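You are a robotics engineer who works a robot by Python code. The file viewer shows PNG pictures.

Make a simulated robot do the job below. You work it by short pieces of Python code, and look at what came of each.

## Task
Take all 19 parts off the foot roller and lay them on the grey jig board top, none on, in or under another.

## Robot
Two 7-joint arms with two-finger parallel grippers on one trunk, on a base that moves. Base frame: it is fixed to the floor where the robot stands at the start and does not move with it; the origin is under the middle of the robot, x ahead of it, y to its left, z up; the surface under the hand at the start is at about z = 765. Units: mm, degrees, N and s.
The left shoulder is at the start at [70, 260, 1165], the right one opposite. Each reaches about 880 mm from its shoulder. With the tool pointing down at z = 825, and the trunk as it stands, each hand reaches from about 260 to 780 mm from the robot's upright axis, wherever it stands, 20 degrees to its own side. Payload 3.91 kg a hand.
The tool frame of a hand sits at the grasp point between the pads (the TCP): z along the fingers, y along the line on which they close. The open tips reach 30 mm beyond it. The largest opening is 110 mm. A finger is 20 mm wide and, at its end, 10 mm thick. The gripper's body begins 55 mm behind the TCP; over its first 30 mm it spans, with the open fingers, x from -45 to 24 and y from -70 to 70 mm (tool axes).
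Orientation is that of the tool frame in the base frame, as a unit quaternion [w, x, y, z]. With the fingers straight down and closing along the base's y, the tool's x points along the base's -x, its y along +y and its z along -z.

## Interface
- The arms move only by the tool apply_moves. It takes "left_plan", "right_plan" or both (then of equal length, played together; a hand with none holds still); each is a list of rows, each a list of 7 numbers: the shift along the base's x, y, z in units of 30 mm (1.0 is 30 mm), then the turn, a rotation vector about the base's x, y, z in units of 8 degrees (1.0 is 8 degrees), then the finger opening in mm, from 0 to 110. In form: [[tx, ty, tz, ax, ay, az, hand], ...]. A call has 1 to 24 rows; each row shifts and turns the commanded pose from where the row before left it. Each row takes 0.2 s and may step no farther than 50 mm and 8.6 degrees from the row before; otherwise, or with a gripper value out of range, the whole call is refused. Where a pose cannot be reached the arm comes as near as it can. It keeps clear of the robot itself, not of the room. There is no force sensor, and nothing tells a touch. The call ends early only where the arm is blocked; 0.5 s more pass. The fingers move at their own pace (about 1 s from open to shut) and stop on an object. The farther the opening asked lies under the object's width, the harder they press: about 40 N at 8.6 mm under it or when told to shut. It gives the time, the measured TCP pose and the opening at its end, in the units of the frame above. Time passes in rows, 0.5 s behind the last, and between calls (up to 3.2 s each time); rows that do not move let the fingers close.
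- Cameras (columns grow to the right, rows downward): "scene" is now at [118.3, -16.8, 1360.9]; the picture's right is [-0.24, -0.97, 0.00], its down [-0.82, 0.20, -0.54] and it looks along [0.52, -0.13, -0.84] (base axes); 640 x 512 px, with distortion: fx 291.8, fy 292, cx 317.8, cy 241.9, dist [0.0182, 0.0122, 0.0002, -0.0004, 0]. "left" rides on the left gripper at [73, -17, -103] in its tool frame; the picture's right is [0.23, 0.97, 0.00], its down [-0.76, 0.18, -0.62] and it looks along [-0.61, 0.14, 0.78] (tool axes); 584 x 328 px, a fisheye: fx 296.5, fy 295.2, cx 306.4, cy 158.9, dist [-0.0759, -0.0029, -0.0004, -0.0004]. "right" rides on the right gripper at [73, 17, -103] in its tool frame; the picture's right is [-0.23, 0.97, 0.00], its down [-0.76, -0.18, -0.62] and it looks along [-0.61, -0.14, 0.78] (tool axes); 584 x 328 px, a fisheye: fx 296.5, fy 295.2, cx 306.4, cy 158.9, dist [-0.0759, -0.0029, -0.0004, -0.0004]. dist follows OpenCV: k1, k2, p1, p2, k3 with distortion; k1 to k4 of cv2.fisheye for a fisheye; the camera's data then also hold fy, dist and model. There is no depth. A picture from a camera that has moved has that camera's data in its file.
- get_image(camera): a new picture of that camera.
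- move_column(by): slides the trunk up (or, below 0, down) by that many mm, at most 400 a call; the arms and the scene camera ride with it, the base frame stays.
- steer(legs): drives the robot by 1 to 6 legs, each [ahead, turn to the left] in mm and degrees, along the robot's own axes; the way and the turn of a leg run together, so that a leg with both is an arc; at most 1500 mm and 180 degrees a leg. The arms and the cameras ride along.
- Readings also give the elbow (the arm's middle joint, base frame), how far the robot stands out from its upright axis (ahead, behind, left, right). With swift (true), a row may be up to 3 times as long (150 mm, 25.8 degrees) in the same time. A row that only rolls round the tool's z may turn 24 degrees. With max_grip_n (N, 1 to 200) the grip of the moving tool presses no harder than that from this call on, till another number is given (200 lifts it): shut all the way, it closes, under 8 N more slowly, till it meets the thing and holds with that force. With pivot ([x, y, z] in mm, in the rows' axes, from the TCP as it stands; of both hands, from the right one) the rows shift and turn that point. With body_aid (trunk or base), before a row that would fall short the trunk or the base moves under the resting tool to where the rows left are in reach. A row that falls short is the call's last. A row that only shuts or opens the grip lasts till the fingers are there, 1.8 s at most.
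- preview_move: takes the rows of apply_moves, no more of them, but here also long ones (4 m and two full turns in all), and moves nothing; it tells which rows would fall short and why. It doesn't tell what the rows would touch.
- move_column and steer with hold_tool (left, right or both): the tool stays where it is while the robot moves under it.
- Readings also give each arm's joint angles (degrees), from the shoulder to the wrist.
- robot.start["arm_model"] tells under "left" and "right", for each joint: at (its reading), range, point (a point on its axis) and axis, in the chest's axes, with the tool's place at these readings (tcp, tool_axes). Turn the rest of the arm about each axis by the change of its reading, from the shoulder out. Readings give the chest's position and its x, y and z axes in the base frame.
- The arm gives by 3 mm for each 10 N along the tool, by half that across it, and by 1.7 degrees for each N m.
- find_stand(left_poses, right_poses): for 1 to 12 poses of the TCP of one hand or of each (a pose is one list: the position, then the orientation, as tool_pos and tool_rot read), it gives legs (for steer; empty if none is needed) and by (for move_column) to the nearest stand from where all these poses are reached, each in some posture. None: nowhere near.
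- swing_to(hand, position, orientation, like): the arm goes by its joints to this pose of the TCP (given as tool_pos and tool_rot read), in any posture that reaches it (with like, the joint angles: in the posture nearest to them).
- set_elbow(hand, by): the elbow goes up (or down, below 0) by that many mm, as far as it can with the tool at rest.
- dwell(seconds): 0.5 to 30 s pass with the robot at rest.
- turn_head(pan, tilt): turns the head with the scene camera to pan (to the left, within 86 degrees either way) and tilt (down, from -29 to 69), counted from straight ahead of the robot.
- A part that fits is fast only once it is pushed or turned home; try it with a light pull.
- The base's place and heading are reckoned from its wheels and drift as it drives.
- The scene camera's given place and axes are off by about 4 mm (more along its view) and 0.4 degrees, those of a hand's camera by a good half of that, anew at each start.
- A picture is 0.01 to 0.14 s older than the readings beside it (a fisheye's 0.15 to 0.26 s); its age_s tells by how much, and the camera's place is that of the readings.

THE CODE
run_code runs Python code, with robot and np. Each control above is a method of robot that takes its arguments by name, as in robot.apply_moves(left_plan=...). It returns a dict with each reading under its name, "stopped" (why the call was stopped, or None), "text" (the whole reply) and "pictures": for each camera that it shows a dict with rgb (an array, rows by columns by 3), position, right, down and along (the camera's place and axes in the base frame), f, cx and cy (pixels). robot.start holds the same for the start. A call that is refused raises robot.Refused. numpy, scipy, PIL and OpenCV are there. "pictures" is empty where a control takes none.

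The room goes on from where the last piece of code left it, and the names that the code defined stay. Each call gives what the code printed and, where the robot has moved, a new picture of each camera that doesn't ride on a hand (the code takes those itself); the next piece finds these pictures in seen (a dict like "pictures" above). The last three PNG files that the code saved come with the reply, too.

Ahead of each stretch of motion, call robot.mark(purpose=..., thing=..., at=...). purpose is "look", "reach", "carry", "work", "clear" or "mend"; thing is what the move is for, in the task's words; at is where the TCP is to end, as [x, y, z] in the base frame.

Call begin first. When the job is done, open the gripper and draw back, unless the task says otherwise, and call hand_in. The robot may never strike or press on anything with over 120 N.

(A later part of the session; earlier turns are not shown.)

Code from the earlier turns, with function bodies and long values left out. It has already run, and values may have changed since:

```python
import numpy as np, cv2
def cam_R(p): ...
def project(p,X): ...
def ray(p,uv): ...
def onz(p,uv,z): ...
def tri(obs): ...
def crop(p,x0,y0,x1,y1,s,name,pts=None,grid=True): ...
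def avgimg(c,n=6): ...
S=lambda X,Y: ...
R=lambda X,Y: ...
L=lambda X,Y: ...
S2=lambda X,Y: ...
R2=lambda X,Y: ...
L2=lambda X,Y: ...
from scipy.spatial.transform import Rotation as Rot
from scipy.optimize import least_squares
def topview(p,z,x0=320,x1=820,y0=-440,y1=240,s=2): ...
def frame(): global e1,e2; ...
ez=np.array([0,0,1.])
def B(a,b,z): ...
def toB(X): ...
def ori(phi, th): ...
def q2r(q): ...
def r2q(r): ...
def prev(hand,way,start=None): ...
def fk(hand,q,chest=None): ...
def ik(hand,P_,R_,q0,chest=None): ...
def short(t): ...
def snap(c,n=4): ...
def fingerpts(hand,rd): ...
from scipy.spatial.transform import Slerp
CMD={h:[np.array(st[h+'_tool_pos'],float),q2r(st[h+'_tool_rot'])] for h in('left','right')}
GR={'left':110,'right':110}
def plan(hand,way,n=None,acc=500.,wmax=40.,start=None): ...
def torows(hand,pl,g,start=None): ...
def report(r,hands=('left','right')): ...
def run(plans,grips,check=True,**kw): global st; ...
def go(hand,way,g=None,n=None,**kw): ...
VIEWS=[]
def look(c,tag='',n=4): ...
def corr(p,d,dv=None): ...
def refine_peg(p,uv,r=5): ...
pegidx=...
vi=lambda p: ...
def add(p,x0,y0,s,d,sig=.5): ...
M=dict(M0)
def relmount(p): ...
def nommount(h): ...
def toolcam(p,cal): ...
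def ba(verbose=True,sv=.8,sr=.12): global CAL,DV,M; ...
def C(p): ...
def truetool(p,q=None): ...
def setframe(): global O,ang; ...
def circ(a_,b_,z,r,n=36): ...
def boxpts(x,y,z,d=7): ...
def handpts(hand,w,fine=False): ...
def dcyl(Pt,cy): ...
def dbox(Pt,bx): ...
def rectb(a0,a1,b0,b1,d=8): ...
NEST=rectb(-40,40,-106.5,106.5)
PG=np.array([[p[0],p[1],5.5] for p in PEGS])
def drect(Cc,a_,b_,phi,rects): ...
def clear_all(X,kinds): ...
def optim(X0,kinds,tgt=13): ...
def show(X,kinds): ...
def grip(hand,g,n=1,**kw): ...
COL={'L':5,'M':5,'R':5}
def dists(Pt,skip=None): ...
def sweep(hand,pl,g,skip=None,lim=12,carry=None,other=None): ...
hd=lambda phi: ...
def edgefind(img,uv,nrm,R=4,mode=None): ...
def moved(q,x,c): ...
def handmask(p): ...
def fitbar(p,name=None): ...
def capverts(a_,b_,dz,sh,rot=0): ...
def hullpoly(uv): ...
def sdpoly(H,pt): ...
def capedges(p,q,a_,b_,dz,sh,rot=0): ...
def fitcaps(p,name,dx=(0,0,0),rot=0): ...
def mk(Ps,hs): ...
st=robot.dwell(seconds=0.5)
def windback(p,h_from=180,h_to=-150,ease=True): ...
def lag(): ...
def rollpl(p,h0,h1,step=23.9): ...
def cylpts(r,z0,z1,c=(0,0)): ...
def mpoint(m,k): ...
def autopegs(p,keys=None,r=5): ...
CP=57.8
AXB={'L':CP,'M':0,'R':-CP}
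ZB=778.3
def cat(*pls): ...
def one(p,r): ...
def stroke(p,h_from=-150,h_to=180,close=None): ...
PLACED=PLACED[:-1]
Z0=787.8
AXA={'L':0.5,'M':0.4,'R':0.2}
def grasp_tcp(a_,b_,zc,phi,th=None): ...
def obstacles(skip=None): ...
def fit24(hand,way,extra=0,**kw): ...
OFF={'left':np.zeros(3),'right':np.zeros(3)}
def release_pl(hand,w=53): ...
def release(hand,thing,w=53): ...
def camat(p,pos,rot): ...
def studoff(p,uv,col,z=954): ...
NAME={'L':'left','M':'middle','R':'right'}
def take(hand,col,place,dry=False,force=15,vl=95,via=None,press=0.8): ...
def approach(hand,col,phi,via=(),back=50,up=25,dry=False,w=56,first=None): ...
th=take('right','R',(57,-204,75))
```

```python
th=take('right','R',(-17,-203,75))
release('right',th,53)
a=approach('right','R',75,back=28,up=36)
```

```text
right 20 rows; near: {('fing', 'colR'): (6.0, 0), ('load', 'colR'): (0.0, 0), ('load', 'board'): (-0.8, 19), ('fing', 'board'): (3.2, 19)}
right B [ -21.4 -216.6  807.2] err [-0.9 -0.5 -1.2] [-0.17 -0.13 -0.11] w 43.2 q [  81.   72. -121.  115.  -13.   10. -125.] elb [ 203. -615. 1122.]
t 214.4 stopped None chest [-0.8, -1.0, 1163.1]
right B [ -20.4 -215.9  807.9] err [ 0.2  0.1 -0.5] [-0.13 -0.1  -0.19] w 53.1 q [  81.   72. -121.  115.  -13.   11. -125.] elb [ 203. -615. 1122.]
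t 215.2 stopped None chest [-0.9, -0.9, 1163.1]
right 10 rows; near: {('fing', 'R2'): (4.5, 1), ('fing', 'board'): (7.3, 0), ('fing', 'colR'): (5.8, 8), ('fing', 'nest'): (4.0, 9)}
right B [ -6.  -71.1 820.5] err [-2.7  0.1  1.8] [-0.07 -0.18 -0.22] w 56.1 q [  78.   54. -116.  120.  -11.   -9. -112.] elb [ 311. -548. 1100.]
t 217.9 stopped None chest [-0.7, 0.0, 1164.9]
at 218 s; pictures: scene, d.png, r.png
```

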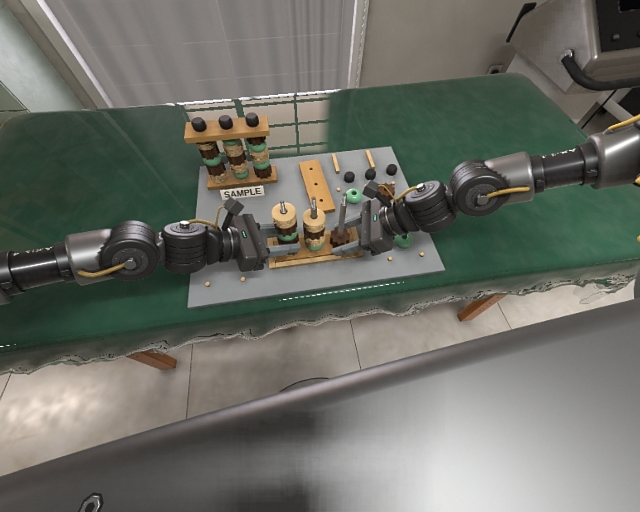

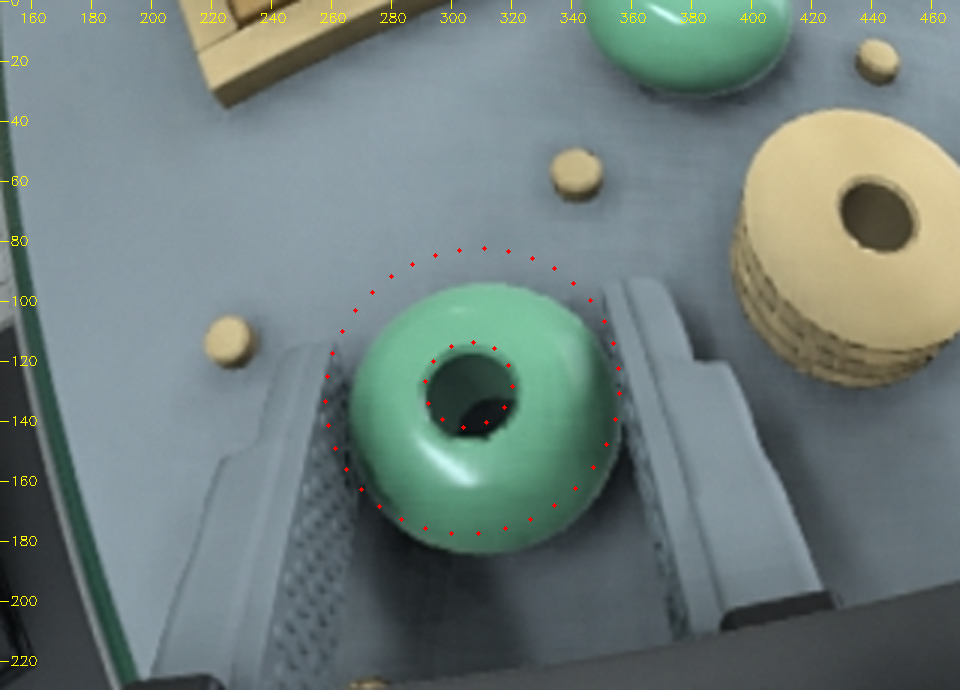

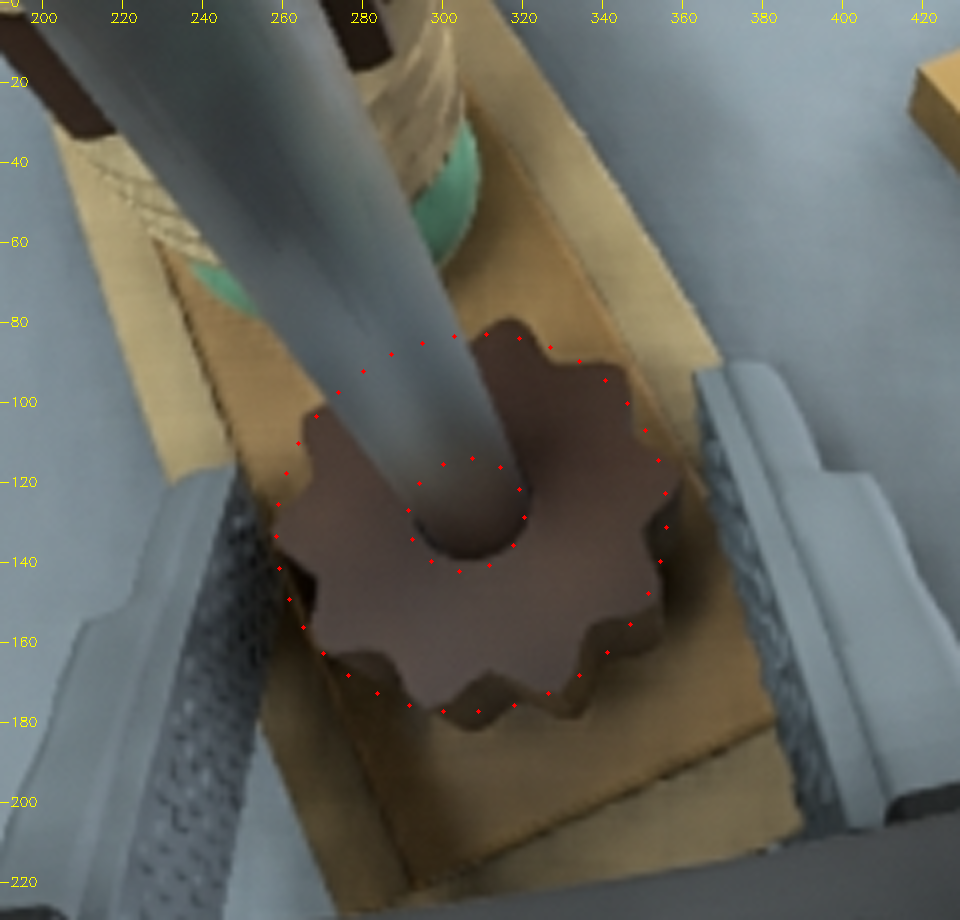

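```python
th=take('right','R',(-65,-129,65))
release('right',th,54)
# measure the SAMPLE sign for the left hand's places
v=[p for p in VIEWS if p['tag']=='bar down'][0]
X1,e=tri([(C(v),(227/2,308/2)),(C(VIEWS[4]),(340/2,30/2))]);print('sign far right',toB(X1).round(),e)
X1,e=tri([(C(VIEWS[0]),S2(515,479)[1]),(C(VIEWS[4]),(340/2,30/2))]);print('sign top right',toB(X1).round(),e)
X1,e=tri([(C(VIEWS[0]),S2(522,528)[1]),(C(VIEWS[4]),(360/2,50/2))]);print('sign low right',toB(X1).round(),e)
X1,e=tri([(C(VIEWS[0]),S2(300,502)[1]),(C(VIEWS[4]),(246/2,140/2))]);print('sign top left',toB(X1).round(),e)
X1,e=tri([(C(VIEWS[0]),S2(312,550)[1]),(C(VIEWS[4]),(267/2,160/2))]);print('sign low left',toB(X1).round(),e)
crop(v,10,100,140,200,8,'sg.png')
```

```text
right 21 rows; near: {('fing', 'nest'): (4.0, 0), ('load', 'board'): (-0.8, 20), ('load', 'nest'): (0.0, 0), ('fing', 'board'): (3.2, 20)}
right B [ -71.6 -141.7  809.9] err [-0.9 -0.3  1.5] [ 0.04  0.08 -0.09] w 45.1 q [  75.   67. -125.  131.    0.  -18. -121.] elb [ 228. -600. 1102.]
t 224.7 stopped None chest [-0.7, -0.1, 1164.9]
right B [ -72.1 -141.6  809.9] err [-1.4 -0.2  1.5] [-0.05  0.03 -0.13] w 54.1 q [  75.   67. -125.  132.    0.  -18. -121.] elb [ 226. -600. 1103.]
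t 225.2 stopped None chest [-0.7, -0.1, 1164.9]
sign far right [198.  97. 787.] [array([-10.7,  -4.6]), array([ 5.2, -0.4])]
sign top right [200. 106. 796.] [array([-0. ,  0.2]), array([-0.2, -0.3])]
sign low right [182. 106. 778.] [array([-0. ,  0.1]), array([-0.1, -0.2])]
sign top left [198. 214. 799.] [array([ 0. , -0.2]), array([0.1, 0.2])]
sign low left [186. 214. 776.] [array([ 0. , -0.2]), array([0.1, 0.2])]
at 225 s; pictures: scene, d.png, sg.png
```

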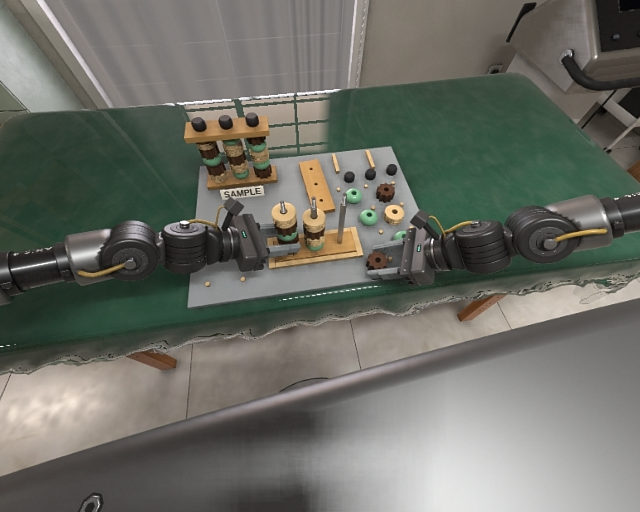

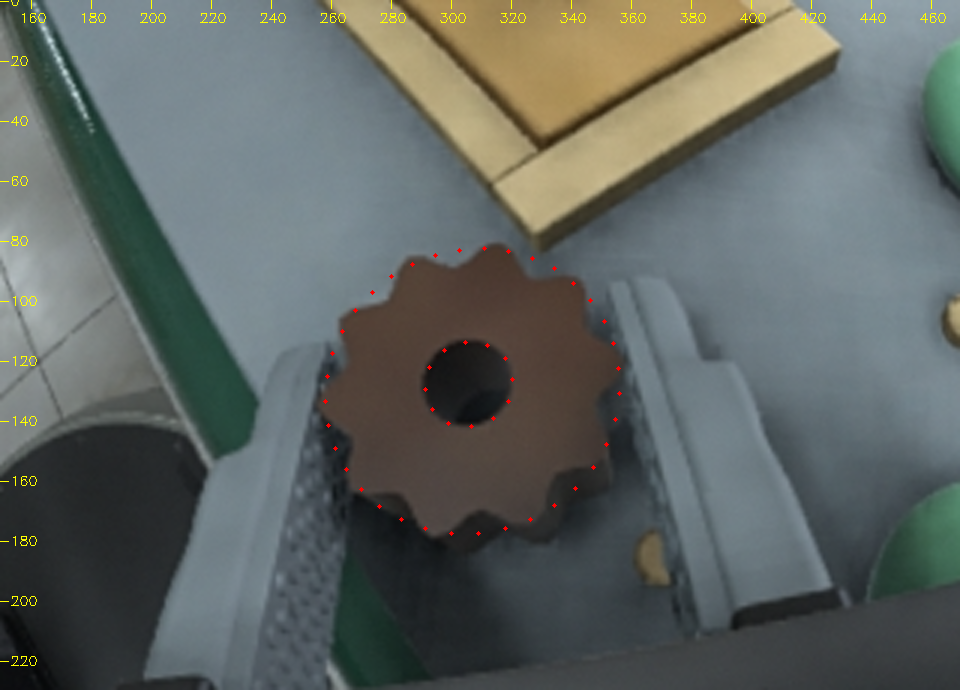

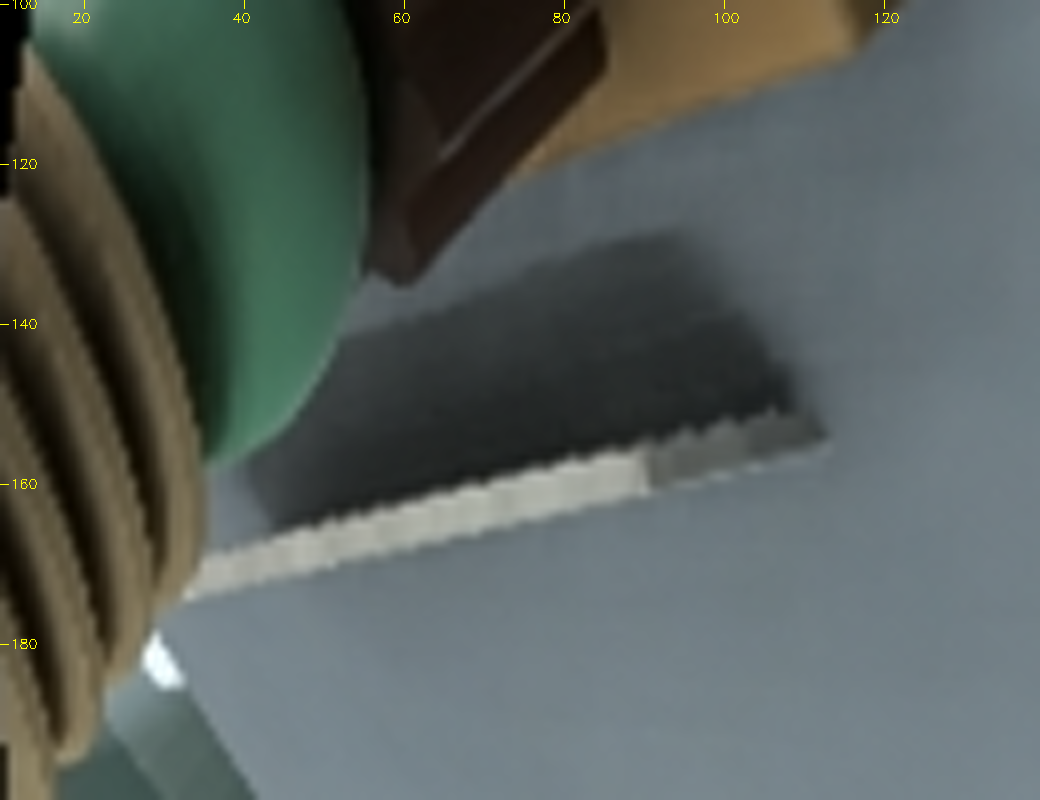

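```python
LABEL=('label',184,203,104,216,ZB,800)
LAB=rectb(184,203,104,216,5);SAMP=rectb(221,279,65,253)
c5,s5=np.cos(np.radians(5)),np.sin(np.radians(5));q=rectb(-92,92,-28,28);BARP=np.c_[189+q[:,0]*c5-q[:,1]*s5,-32+q[:,0]*s5+q[:,1]*c5,q[:,2]]
def clearL(X):
    res=[];placed=np.zeros((0,3));low=np.vstack([NEST,BARP]);stat=np.vstack([NEST,BARP,LAB,SAMP,PG])
    for i,(a_,b_,phi) in enumerate(X):
        d={};tall=np.vstack([SAMP,[[0,58,22 if i<4 else 6],[0,0,22],[0,-58,6]]]);oth=np.vstack([stat,placed])
        d['part']=(np.hypot(oth[:,0]-a_,oth[:,1]-b_)-oth[:,2]-22.5).min()+2;d['edge']=min(a_+100,279-abs(b_))-22.5
        d['fing']=drect(np.vstack([placed,LAB]),a_,b_,phi,[(22,37,-22,16),(22,43,-38,-6)]).min()
        d['body']=drect(placed,a_,b_,phi,[(-66,66,-122,-70)]).min()+8 if len(placed) else 99
        d['low']=min(drect(low,a_,b_,phi,[(22,37,-10,12)]).min()+1,drect(PG,a_,b_,phi,[(22,37,-2,7)]).min()+4)
        d['tall']=drect(tall,a_,b_,phi,[(-66,66,-250,-40),(-43,43,-70,16)]).min()-5
        wr=B(a_-159*np.cos(np.radians(phi)),b_-159*np.sin(np.radians(phi)),931);D=np.linalg.norm(wr-[70,260,1165]);d['reach']=min(628-D,D-325)
        res.append(d);placed=np.vstack([placed,[a_,b_,22.5]])
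    return res
best=None
for X0 in ([(165,42,-65),(135,110,-80),(92,45,-85),(135,172,-80),(138,240,-60),(68,202,-45),(0,202,-45),(-65,128,-55),(-65,202,-45)],
           [(165,42,-65),(95,30,-85),(135,112,-80),(135,172,-80),(138,240,-60),(68,202,-45),(0,202,-45),(-65,128,-55),(-65,202,-45)],
           [(150,42,-70),(135,112,-80),(62,140,-75),(138,180,-80),(145,245,-50),(58,204,-65),(-8,202,-50),(-66,128,-55),(-68,204,-35)]):
    X0=np.array(X0,float);lo=np.full(X0.shape,-np.inf);hi=-lo;lo[:,2]=-91;hi[:,2]=-29
    f=lambda x:np.r_[[max(0,13-v) for d in clearL(x.reshape(-1,3)) for v in d.values()],0.02*(x-X0.ravel())]
    s=least_squares(f,X0.ravel(),bounds=(lo.ravel(),hi.ravel()),max_nfev=60);X=s.x.reshape(-1,3);print('cost',s.cost)
    for x,d in zip(X,clearL(X)): print('  ',x.round(),{k:round(float(v)) for k,v in d.items() if v<12.5})
    if best is None or s.cost<best[0]: best=(s.cost,X)
XLft=best[1].round()
```

```text
cost 59.796184496320805
   [162.  38. -63.] {}
   [147. 126. -29.] {'fing': 6}
   [ 85.  69. -78.] {'fing': 7, 'low': 8, 'tall': 11}
   [134. 183. -45.] {'fing': 11, 'low': 11}
   [137. 241. -66.] {}
   [ 70. 199. -48.] {}
   [  1. 199. -44.] {}
   [-65. 128. -55.] {'part': 12}
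   [-65. 203. -42.] {}
cost 0.7023231045860808
   [169.  33. -58.] {}
   [ 96.  49. -88.] {}
   [130. 107. -79.] {}
   [133. 176. -48.] {}
   [138. 240. -60.] {}
   [ 70. 198. -45.] {}
   [  1. 199. -44.] {}
   [-65. 128. -55.] {'part': 12}
   [-65. 203. -42.] {}
cost 1.0713394032639478
   [150.  42. -70.] {}
   [130. 112. -77.] {}
   [ 62. 140. -75.] {}
   [135. 185. -42.] {}
   [135. 244. -61.] {}
   [ 67. 203. -60.] {}
   [ -2. 196. -39.] {}
   [-65. 128. -55.] {'part': 12}
   [-65. 203. -42.] {'fing': 12}
at 225 s; pictures: none, as the robot has not moved
```

```python
XLft=np.array([(167,34,-58),(96,49,-88),(130,107,-79),(133,176,-48),(138,240,-60),(70,199,-45),(1,199,-44),(-65,128,-55),(-65,203,-42)],float)
p,r_=CMD['left'];p=p+4*ez
robot.mark(purpose='clear',thing='foot roller (held down)',at=[float(x) for x in p])
run({'left':cat(one(p,r_),one(p,r_))},{'left':[0,57]},check=False,max_grip_n=45)
g,Rg=grasp_tcp(AXA['L'],CP,Z0+28*4+14,-72)
wl=[(0.5*(g+p)-6*hd(-73),ori(-73.5,57),110,30),(g,Rg,80,0)]
pr,rr=CMD['right'];wr=[(pr+50*ez-14*hd(65),rr,130,22),(B(-85,-320,950),ori(70,50),170,0)]
n=max(len(plan('left',wl)[0]),len(plan('right',wr)[0]));pl_,pr_=plan('left',wl,n),plan('right',wr,n)
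b1=sweep('left',pl_,57);b2=sweep('right',pr_,54)
assert all(v[0]>2.5 for v in list(b1.values())+list(b2.values()))
robot.mark(purpose='reach',thing='roller 5 from the bottom of the left axle',at=[float(x) for x in g])
run({'left':pl_,'right':pr_},{'left':57,'right':54},max_grip_n=15)
a=look('left','L5 at',2);z=Z0+28*4
crop(camat(a,*CMD['left']),190,0,430,230,4,'l.png',[B(AXA['L'],CP,954),B(AXA['L'],CP,928),B(AXA['M'],0,954)]+circ(AXA['L'],CP,z+28,22)+circ(AXA['L'],CP,z+28,6.5,12))
```

```text
left B [ -4.6  69.1 842.5] err [-1.4  0.4  1.8] [ 0.05 -0.18 -0.  ] w 56.5 q [  66.   32. -101.  108.   -8.   -6. -116.] elb [ 379.  432. 1024.]
t 226.1 stopped None chest [0.2, 0.4, 1164.5]
left 9 rows; near: {('fing', 'colL'): (6.0, 8)}
right 9 rows; near: {('fing', 'R1'): (5.0, 1), ('fing', 'board'): (8.0, 0)}
left B [ -2.8  72.3 930.3] err [ 1.   1.5 -0.4] [ 0.2  -0.15  0.24] w 56.5 q [  87.   28. -100.  118.  -31.  -15.  -88.] elb [ 415.  410. 1142.]
right B [ -85.6 -320.5  951.5] err [-0.6 -0.4  1.5] [-0.19 -0.22 -0.17] w 54.1 q [ 101.  102. -107.  128.  -46.   24. -122.] elb [  22. -637. 1149.]
t 228.4 stopped None chest [-0.1, 0.0, 1167.2]
at 228 s; pictures: scene, l.png
```

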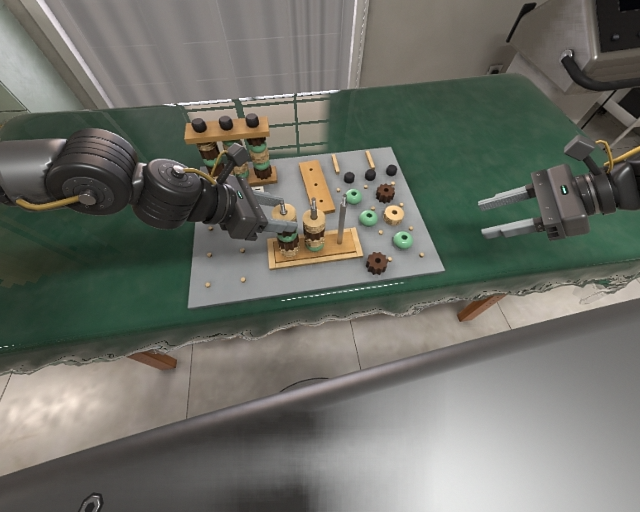

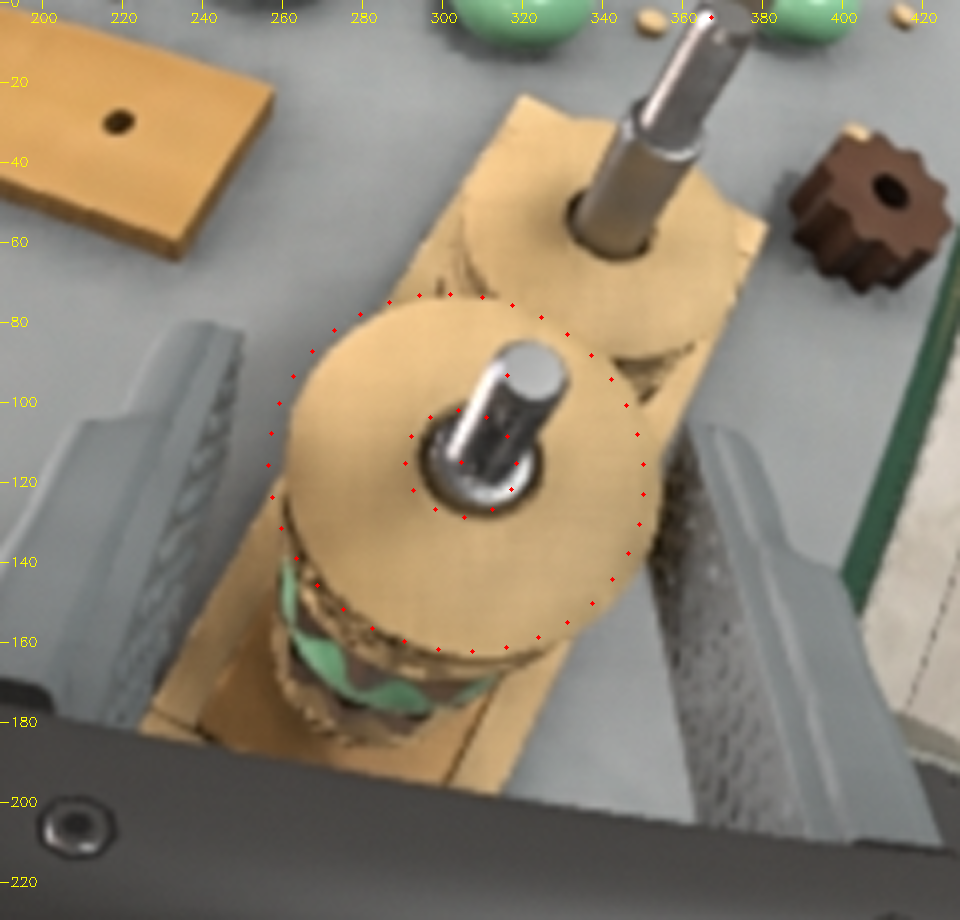

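```python
d1=studoff(a,(190+533/4-.5,370/4-.5),'L');d2=studoff(a,(190+481/4-.5,462/4-.5),'L',928);studoff(a,(190+722/4-.5,10/4-.5),'M')
y=CMD['left'][1].apply([0,1,0]);OFF['left']=y*(d1+d2)/2;print(OFF['left'])
_take=take
def take(hand,col,place,shift=None,dry=False,force=15,vl=95,via=None,press=0.8):
    k=COL[col]-1;g,Rg=CMD[hand];a_,b_,phi=place;pre=[]
    if shift is not None: g=g+shift;pre=[one(g,Rg)]
    tg,Rt=grasp_tcp(a_,b_,ZB+14-press,phi);tg=tg+OFF[hand]
    top=g.copy();top[2]=1007
    if via is None:
        v=top+0.8*(tg-top);v[2]=985;via=[(v,Slerp([0,1],Rot.concatenate([Rg,Rt]))(.8),190,70)]
    way=[(top,Rg,vl,14)]+via+[(tg+55*ez,Rt,190,28),(tg,Rt,65,0)]
    pl=cat(*pre,one(g,Rg),fit24(hand,way,1+len(pre),start=(g,Rg)));gr=np.zeros(len(pl[0]))
    if pre: gr[0]=GR[hand]
    load=Rg.inv().apply(cylpts(22.5,Z0+28*k,Z0+28*k+28,B(AXA[col],AXB[col],0))+OFF[hand]-g)
    COL[col]-=1
    best=sweep(hand,(pl[0]-OFF[hand],pl[1]),54,carry=Rg.inv().apply(Rg.apply(load)+0*OFF[hand]),lim=10)
    bad={k_:v for k_,v in best.items() if v[0]<2.5 and v[1]>len(pre) and k_!=('load','board') and k_!=('load','axle'+col)}
    t=robot.preview_move(**{hand+'_plan':torows(hand,pl,gr)})['text']
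    if dry or bad or 'every row' not in t:
        COL[col]+=1;print(t)
        if dry: return pl
        raise RuntimeError(str(bad))
    thing=f'roller {k+1} from the bottom of the {NAME[col]} axle'
    robot.mark(purpose='carry',thing=thing,at=[float(x) for x in tg])
    run({hand:pl},{hand:gr},check=False,max_grip_n=force)
    a=look(hand,f'{col}{k+1} down',1)
    crop(camat(a,CMD[hand][0]-OFF[hand],CMD[hand][1]),130,0,470,230,3,'d.png',circ(a_,b_,ZB+28,22)+circ(a_,b_,ZB+28,6.5,12))
    w=st[hand+'_gripper_width']
    if not 39<w<46.5: raise RuntimeError('width %s'%w)
    PLACED.append((f'{col}{k+1}',a_,b_,22.5,28));return thing
def approach(hand,col,phi,via=(),back=50,up=25,dry=False,w=56,first=None):
    k=COL[col]-1;g,Rg=grasp_tcp(AXA[col],AXB[col],Z0+28*k+14,phi);g=g+OFF[hand]
    p,r_=CMD[hand];h=r_.apply([0,0,1])*[1,1,0]
    way=[(p+(48*ez-16*h if first is None else first),r_,130,20)]+list(via)+[(g-back*hd(phi)+up*ez,Rg,180,22),(g,Rg,65,0)]
    pl=fit24(hand,way);gr=np.r_[[min(GR[hand],w) if GR[hand]>0 else 54]*2,[w]*(len(pl[0])-2)]
    best=sweep(hand,(pl[0]-OFF[hand],pl[1]),gr,lim=10)
    bad={k_:v for k_,v in best.items() if v[0]<2.5 and v[1]>0}
    t=robot.preview_move(**{hand+'_plan':torows(hand,pl,gr)})['text']
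    if dry: print(t);return pl,gr
    if bad or 'every row' not in t: raise RuntimeError(str(bad)+t)
    robot.mark(purpose='reach',thing=f'roller {k+1} from the bottom of the {NAME[col]} axle',at=[float(x) for x in g])
    run({hand:pl},{hand:gr},check=False,max_grip_n=15)
    a=look(hand,f'{col}{k+1} at',2);z=Z0+28*k
    crop(camat(a,CMD[hand][0]-OFF[hand],CMD[hand][1]),190,0,430,230,4,hand[0]+'.png',[B(AXA[col],AXB[col],954),B(AXA[col],AXB[col],928)]+circ(AXA[col],AXB[col],z+28,22)+circ(AXA[col],AXB[col],z+28,6.5,12))
    return a
th=take('left','L',XLft[0],shift=OFF['left'])
release('left',th,54)
a=approach('left','L',-72,back=56,up=22,via=[(B(105,85,895),ori(-66,50),190,45)])
```

```text
seen minus model: along closing (tool y) 2.35, forward 1.16 B [ -1.4  56.  954. ]
seen minus model: along closing (tool y) 2.20, forward 0.52 B [ -1.4  56.6 928. ]
seen minus model: along closing (tool y) 1.29, forward 2.06 B [-2.00e-01 -2.40e+00  9.54e+02]
[-2.21890094e+00 -5.05141567e-01 -1.26325250e-16]
left 17 rows; near: {('fing', 'colL'): (6.2, 1), ('load', 'colL'): (0.0, 0), ('load', 'board'): (-0.8, 16), ('fing', 'board'): (3.2, 16), ('fing', 'bar'): (7.5, 16)}
left B [159.9  43.6 810.2] err [ 2.1 -1.4  1.8] [ 0.27 -0.04 -0.17] w 45.2 q [  76.   13. -104.   76.  -20.   -7.  -97.] elb [ 434.  313. 1066.]
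t 233.2 stopped None chest [-0.5, -2.3, 1163.3]
left B [159.2  44.5 808.2] err [ 1.5 -0.4 -0.2] [ 0.27 -0.04 -0.17] w 54.4 q [  76.   13. -104.   76.  -20.   -7.  -97.] elb [ 434.  313. 1064.]
t 233.8 stopped None chest [-0.2, -2.4, 1163.2]
left 13 rows; near: {('fing', 'L5'): (3.4, 0), ('fing', 'board'): (7.3, 0), ('fing', 'colL'): (-5.8, 6), ('fing', 'axleL'): (5.3, 6)}
Traceback (most recent call last):
  File "code57", line 49, in <module>
    a=approach('left','L',-72,back=56,up=22,via=[(B(105,85,895),ori(-66,50),190,45)])
  File "code57", line 41, in approach
    if bad or 'every row' not in t: raise RuntimeError(str(bad)+t)
                                    ^^^^^^^^^^^^^^^^^^^^^^^^^^^^^^
RuntimeError: {('fing', 'colL'): (-5.8, 6)}every row is in reach
at 234 s; pictures: scene, d.png
```

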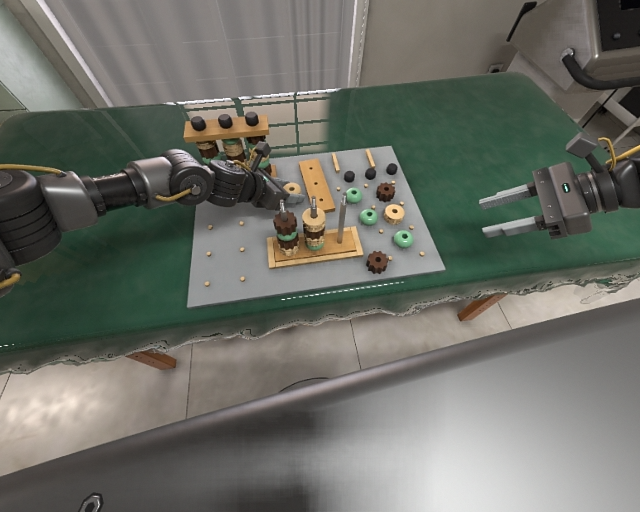

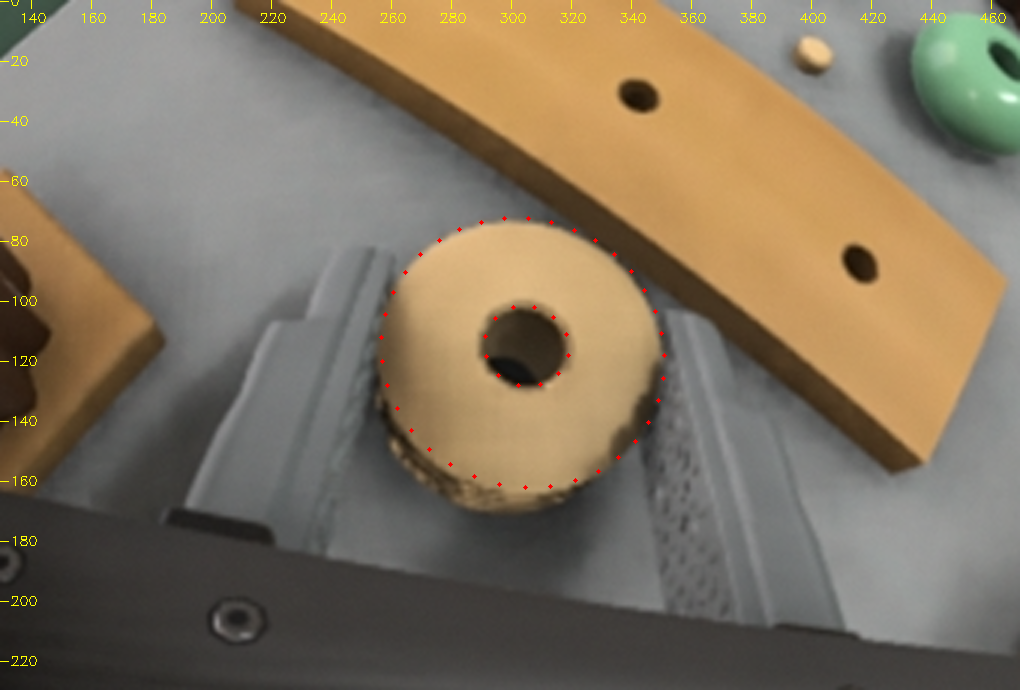

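```python
a=approach('left','L',-72,back=58,up=22,via=[(B(85,128,895),ori(-68,50),190,40)])
```

```text
left 13 rows; near: {('fing', 'L5'): (3.4, 0), ('fing', 'board'): (7.7, 0), ('fing', 'colL'): (5.5, 11)}
left B [ -4.2  70.8 902.3] err [ 1.8  0.6 -0.4] [ 0.02 -0.14  0.32] w 56.5 q [  84.   27. -104.  117.  -26.  -16.  -92.] elb [ 416.  409. 1124.]
t 236.8 stopped None chest [0.6, -0.9, 1167.4]
at 237 s; pictures: scene, l.png
```

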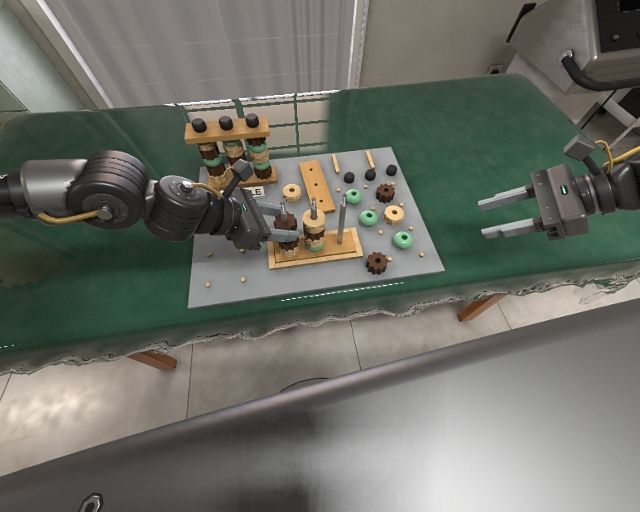

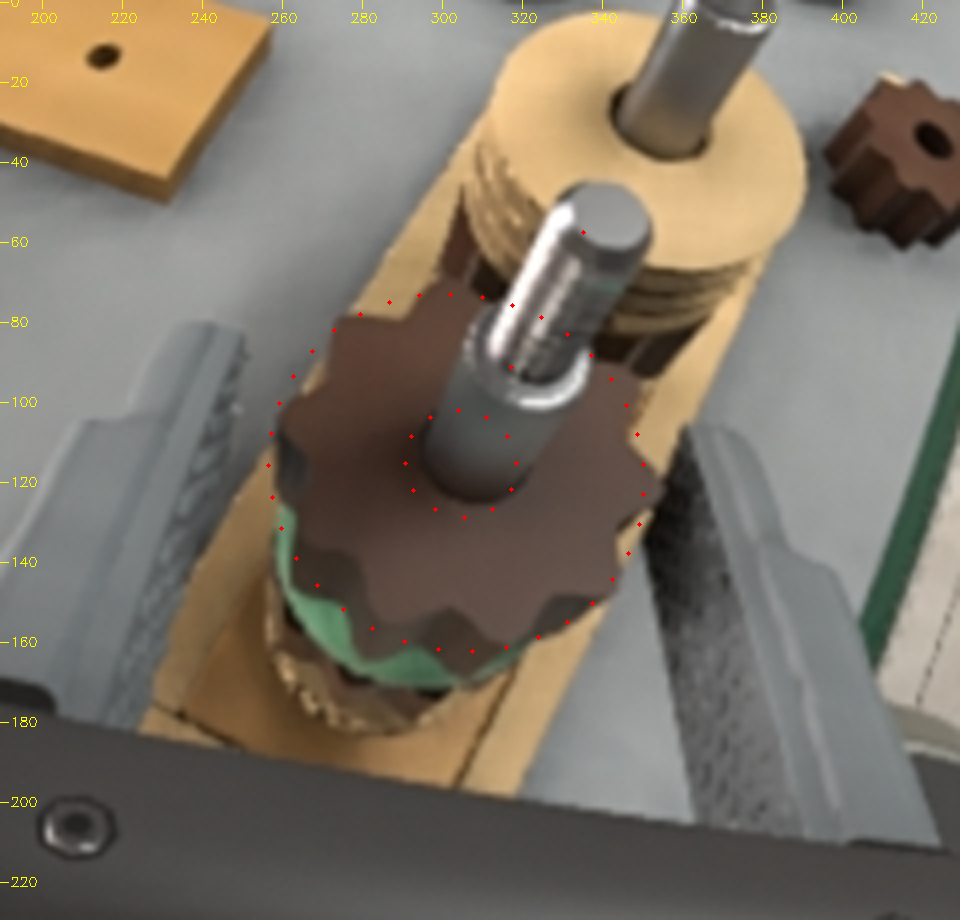

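```python
def studoff(p,uv,col,z=954):
    h=p['cam'];q=camat(p,CMD[h][0]-OFF[h],CMD[h][1]);X=onz(q,uv,z)[0];d=X-B(AXA[col],AXB[col],z);y=CMD[h][1].apply([0,1,0])
    print('seen minus model: along closing (tool y) %.2f, forward %.2f'%(d@y,d@np.cross(ez,y)),'B',toB(X).round(1));return d@y
px=lambda X,Y:(190+X/4-.5,Y/4-.5)
studoff(a,px(608,217),'L');studoff(a,px(481,445),'L',900)
q=camat(a,CMD['left'][0]-OFF['left'],CMD['left'][1])
crop(q,130,0,470,230,4,'l.png',[B(s*w,b_,787.8) for s in(-1,1) for w in(28,40) for b_ in range(-106,107,12)]+[mpoint(M,k) for k in pegidx])
s=look('scene','chk');crop(C(s),255,180,375,275,10,'s.png',[B(0,b_,954) for b_ in(-CP,0,CP)]+[mpoint(M,k) for k in('in_nl','in_nr','in_fr','fr_nl','fr_nr','fr_fr','fr_fl')])
```

```text
seen minus model: along closing (tool y) 1.67, forward 1.94 B [-5.00e-01  5.54e+01  9.54e+02]
seen minus model: along closing (tool y) 1.90, forward 2.60 B [-5.00e-01  5.47e+01  9.00e+02]
at 237 s; pictures: l.png, s.png
```

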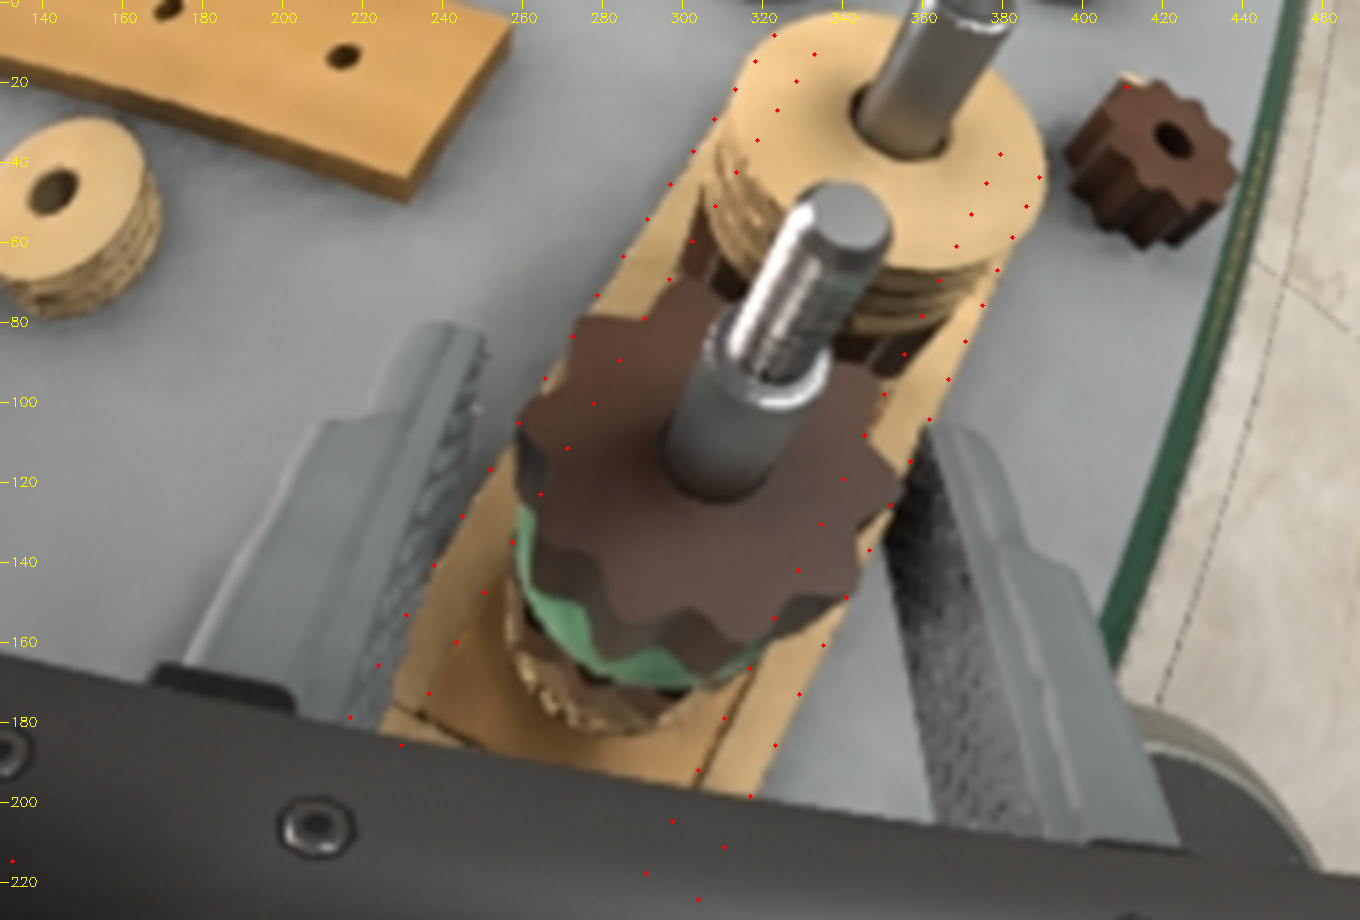

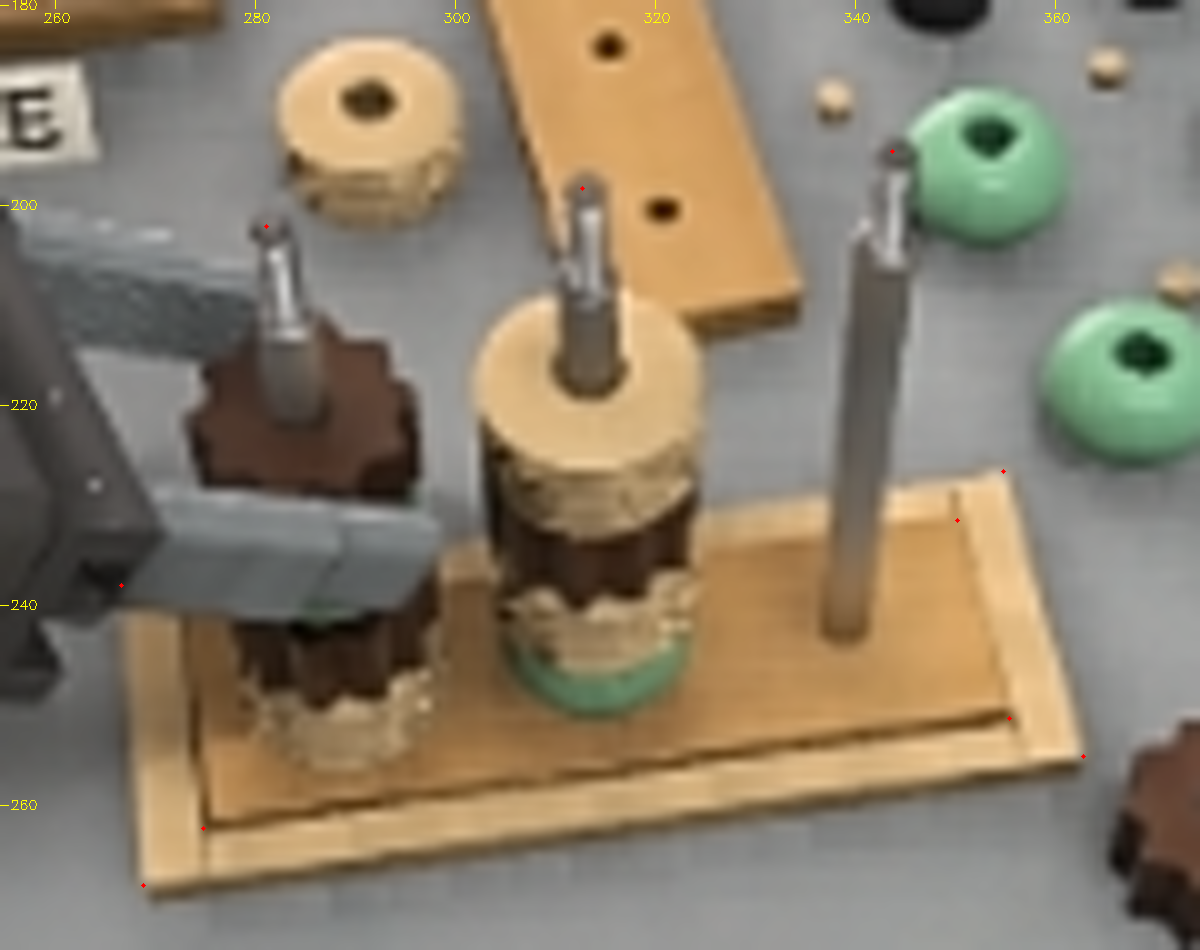

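```python
y=CMD['left'][1].apply([0,1,0]);sh=1.4*y+1.0*hd(-72);OFF['left']=OFF['left']+sh
th=take('left','L',(98,50,-88),shift=sh,via=[(B(96,66,990)+OFF['left'],ori(-86,50),170,45)])
release('left',th,54)
a=approach('left','L',-72,back=56,up=22,via=[(B(70,128,875),ori(-80,50),170,30)])
```

```text
left 18 rows; near: {('fing', 'colL'): (6.0, 0), ('load', 'colL'): (0.0, 0), ('fing', 'L5'): (9.0, 16), ('load', 'board'): (-0.8, 17), ('fing', 'board'): (3.2, 17)}
left B [ 95.8  61.2 809.5] err [ 1.4 -0.4  1.1] [-0.05  0.06 -0.16] w 45.1 q [  79.   16. -109.   76.  -23.   20. -116.] elb [ 434.  333. 1084.]
t 241.7 stopped None chest [0.8, -0.9, 1163.1]
left B [ 95.5  62.7 809.4] err [1.2 1.2 1. ] [-0.12  0.05  0.02] w 54.4 q [  79.   16. -109.   76.  -23.   20. -116.] elb [ 434.  333. 1084.]
t 242.4 stopped None chest [0.6, -0.9, 1163.1]
left 11 rows; near: {('fing', 'L4'): (2.9, 0), ('fing', 'board'): (7.9, 0), ('fing', 'L5'): (9.3, 0), ('fing', 'colL'): (5.5, 9)}
left B [ -6.7  70.6 876.6] err [0.4 1.9 1.9] [ 0.    0.02 -0.11] w 56.1 q [  82.   27. -105.  115.  -24.  -17.  -95.] elb [ 416.  404. 1106.]
t 245.0 stopped None chest [-0.5, -0.0, 1166.6]
at 245 s; pictures: scene, d.png, l.png
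```

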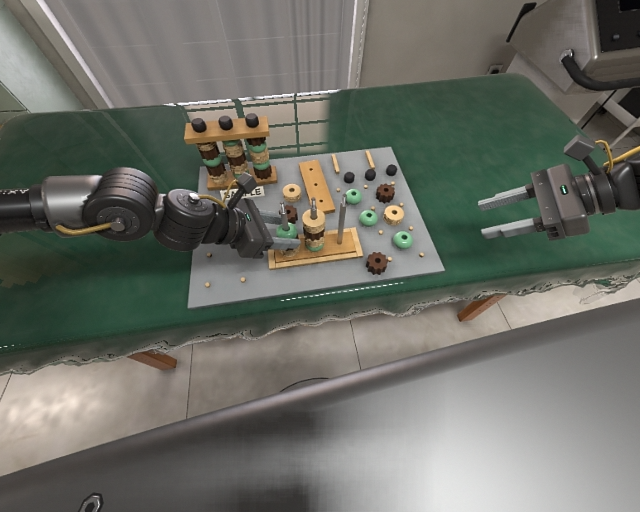

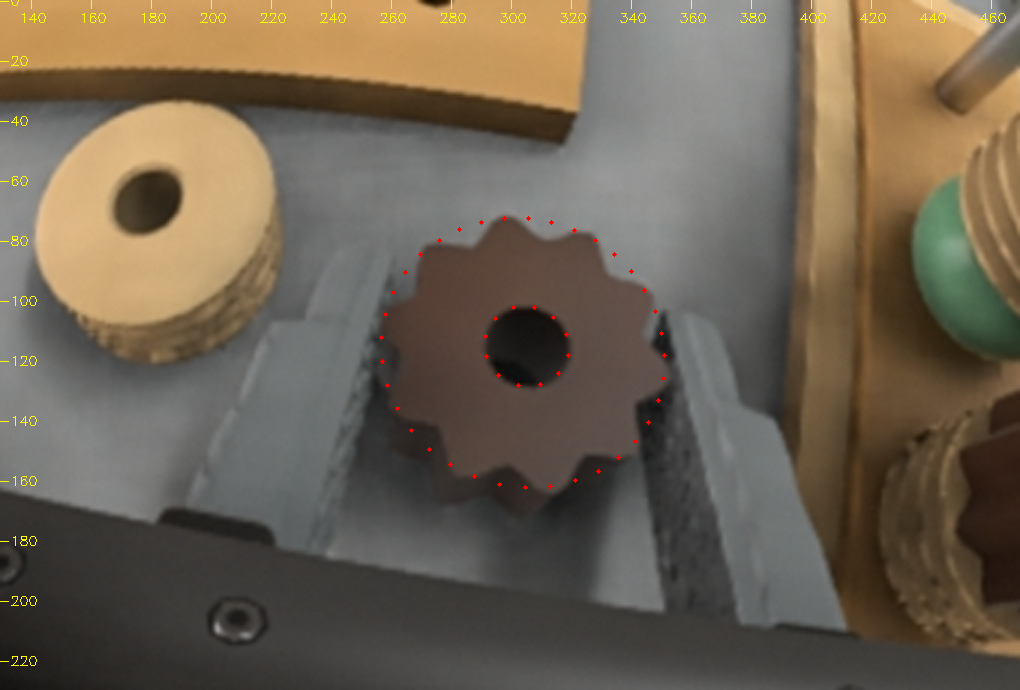

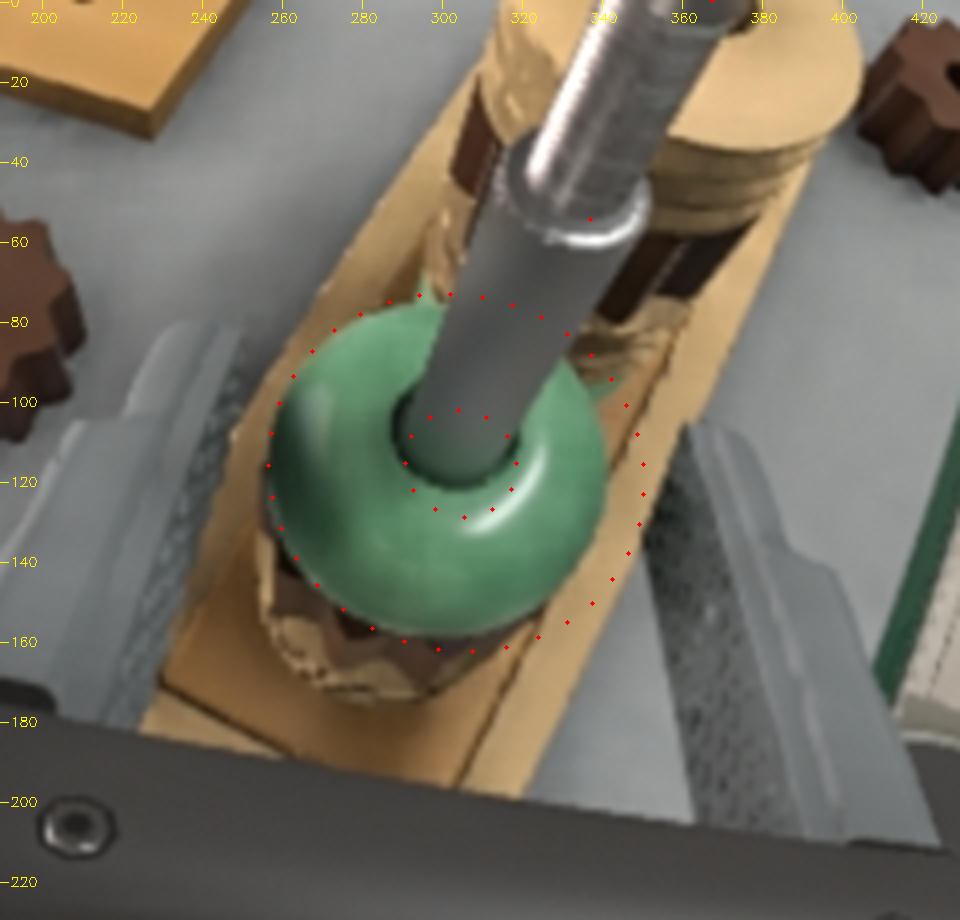

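```python
th=take('left','L',(131,109,-79))
release('left',th,53)
a=approach('left','L',-72,back=54,up=25,via=[(B(70,135,872),ori(-76,50),170,30)])
```

```text
left 19 rows; near: {('fing', 'colL'): (5.6, 0), ('load', 'colL'): (0.0, 0), ('load', 'board'): (-0.8, 18), ('fing', 'board'): (3.2, 18)}
left B [125.6 120.5 809.6] err [0.4 0.2 1.2] [0.06 0.05 0.42] w 43.1 q [  78.   22. -108.   77.  -21.   17. -113.] elb [ 424.  372. 1083.]
t 250.6 stopped None chest [-0.3, -1.5, 1164.0]
left B [125.5 120.2 809.1] err [ 0.3 -0.1  0.7] [ 0.02  0.03 -0.21] w 53.2 q [  78.   21. -108.   76.  -21.   18. -113.] elb [ 423.  370. 1083.]
t 251.1 stopped None chest [-0.4, -1.5, 1164.0]
left 11 rows; near: {('fing', 'L3'): (2.2, 0), ('fing', 'board'): (7.8, 0), ('fing', 'colL'): (5.5, 9)}
left B [ -5.8  68.6 847.2] err [ 1.1 -0.1  0.5] [ 0.    0.02 -0.11] w 56.4 q [  78.   26. -107.  112.  -21.  -17.  -99.] elb [ 411.  403. 1087.]
t 253.8 stopped None chest [-0.4, -1.4, 1164.0]
at 254 s; pictures: scene, d.png, l.png
```

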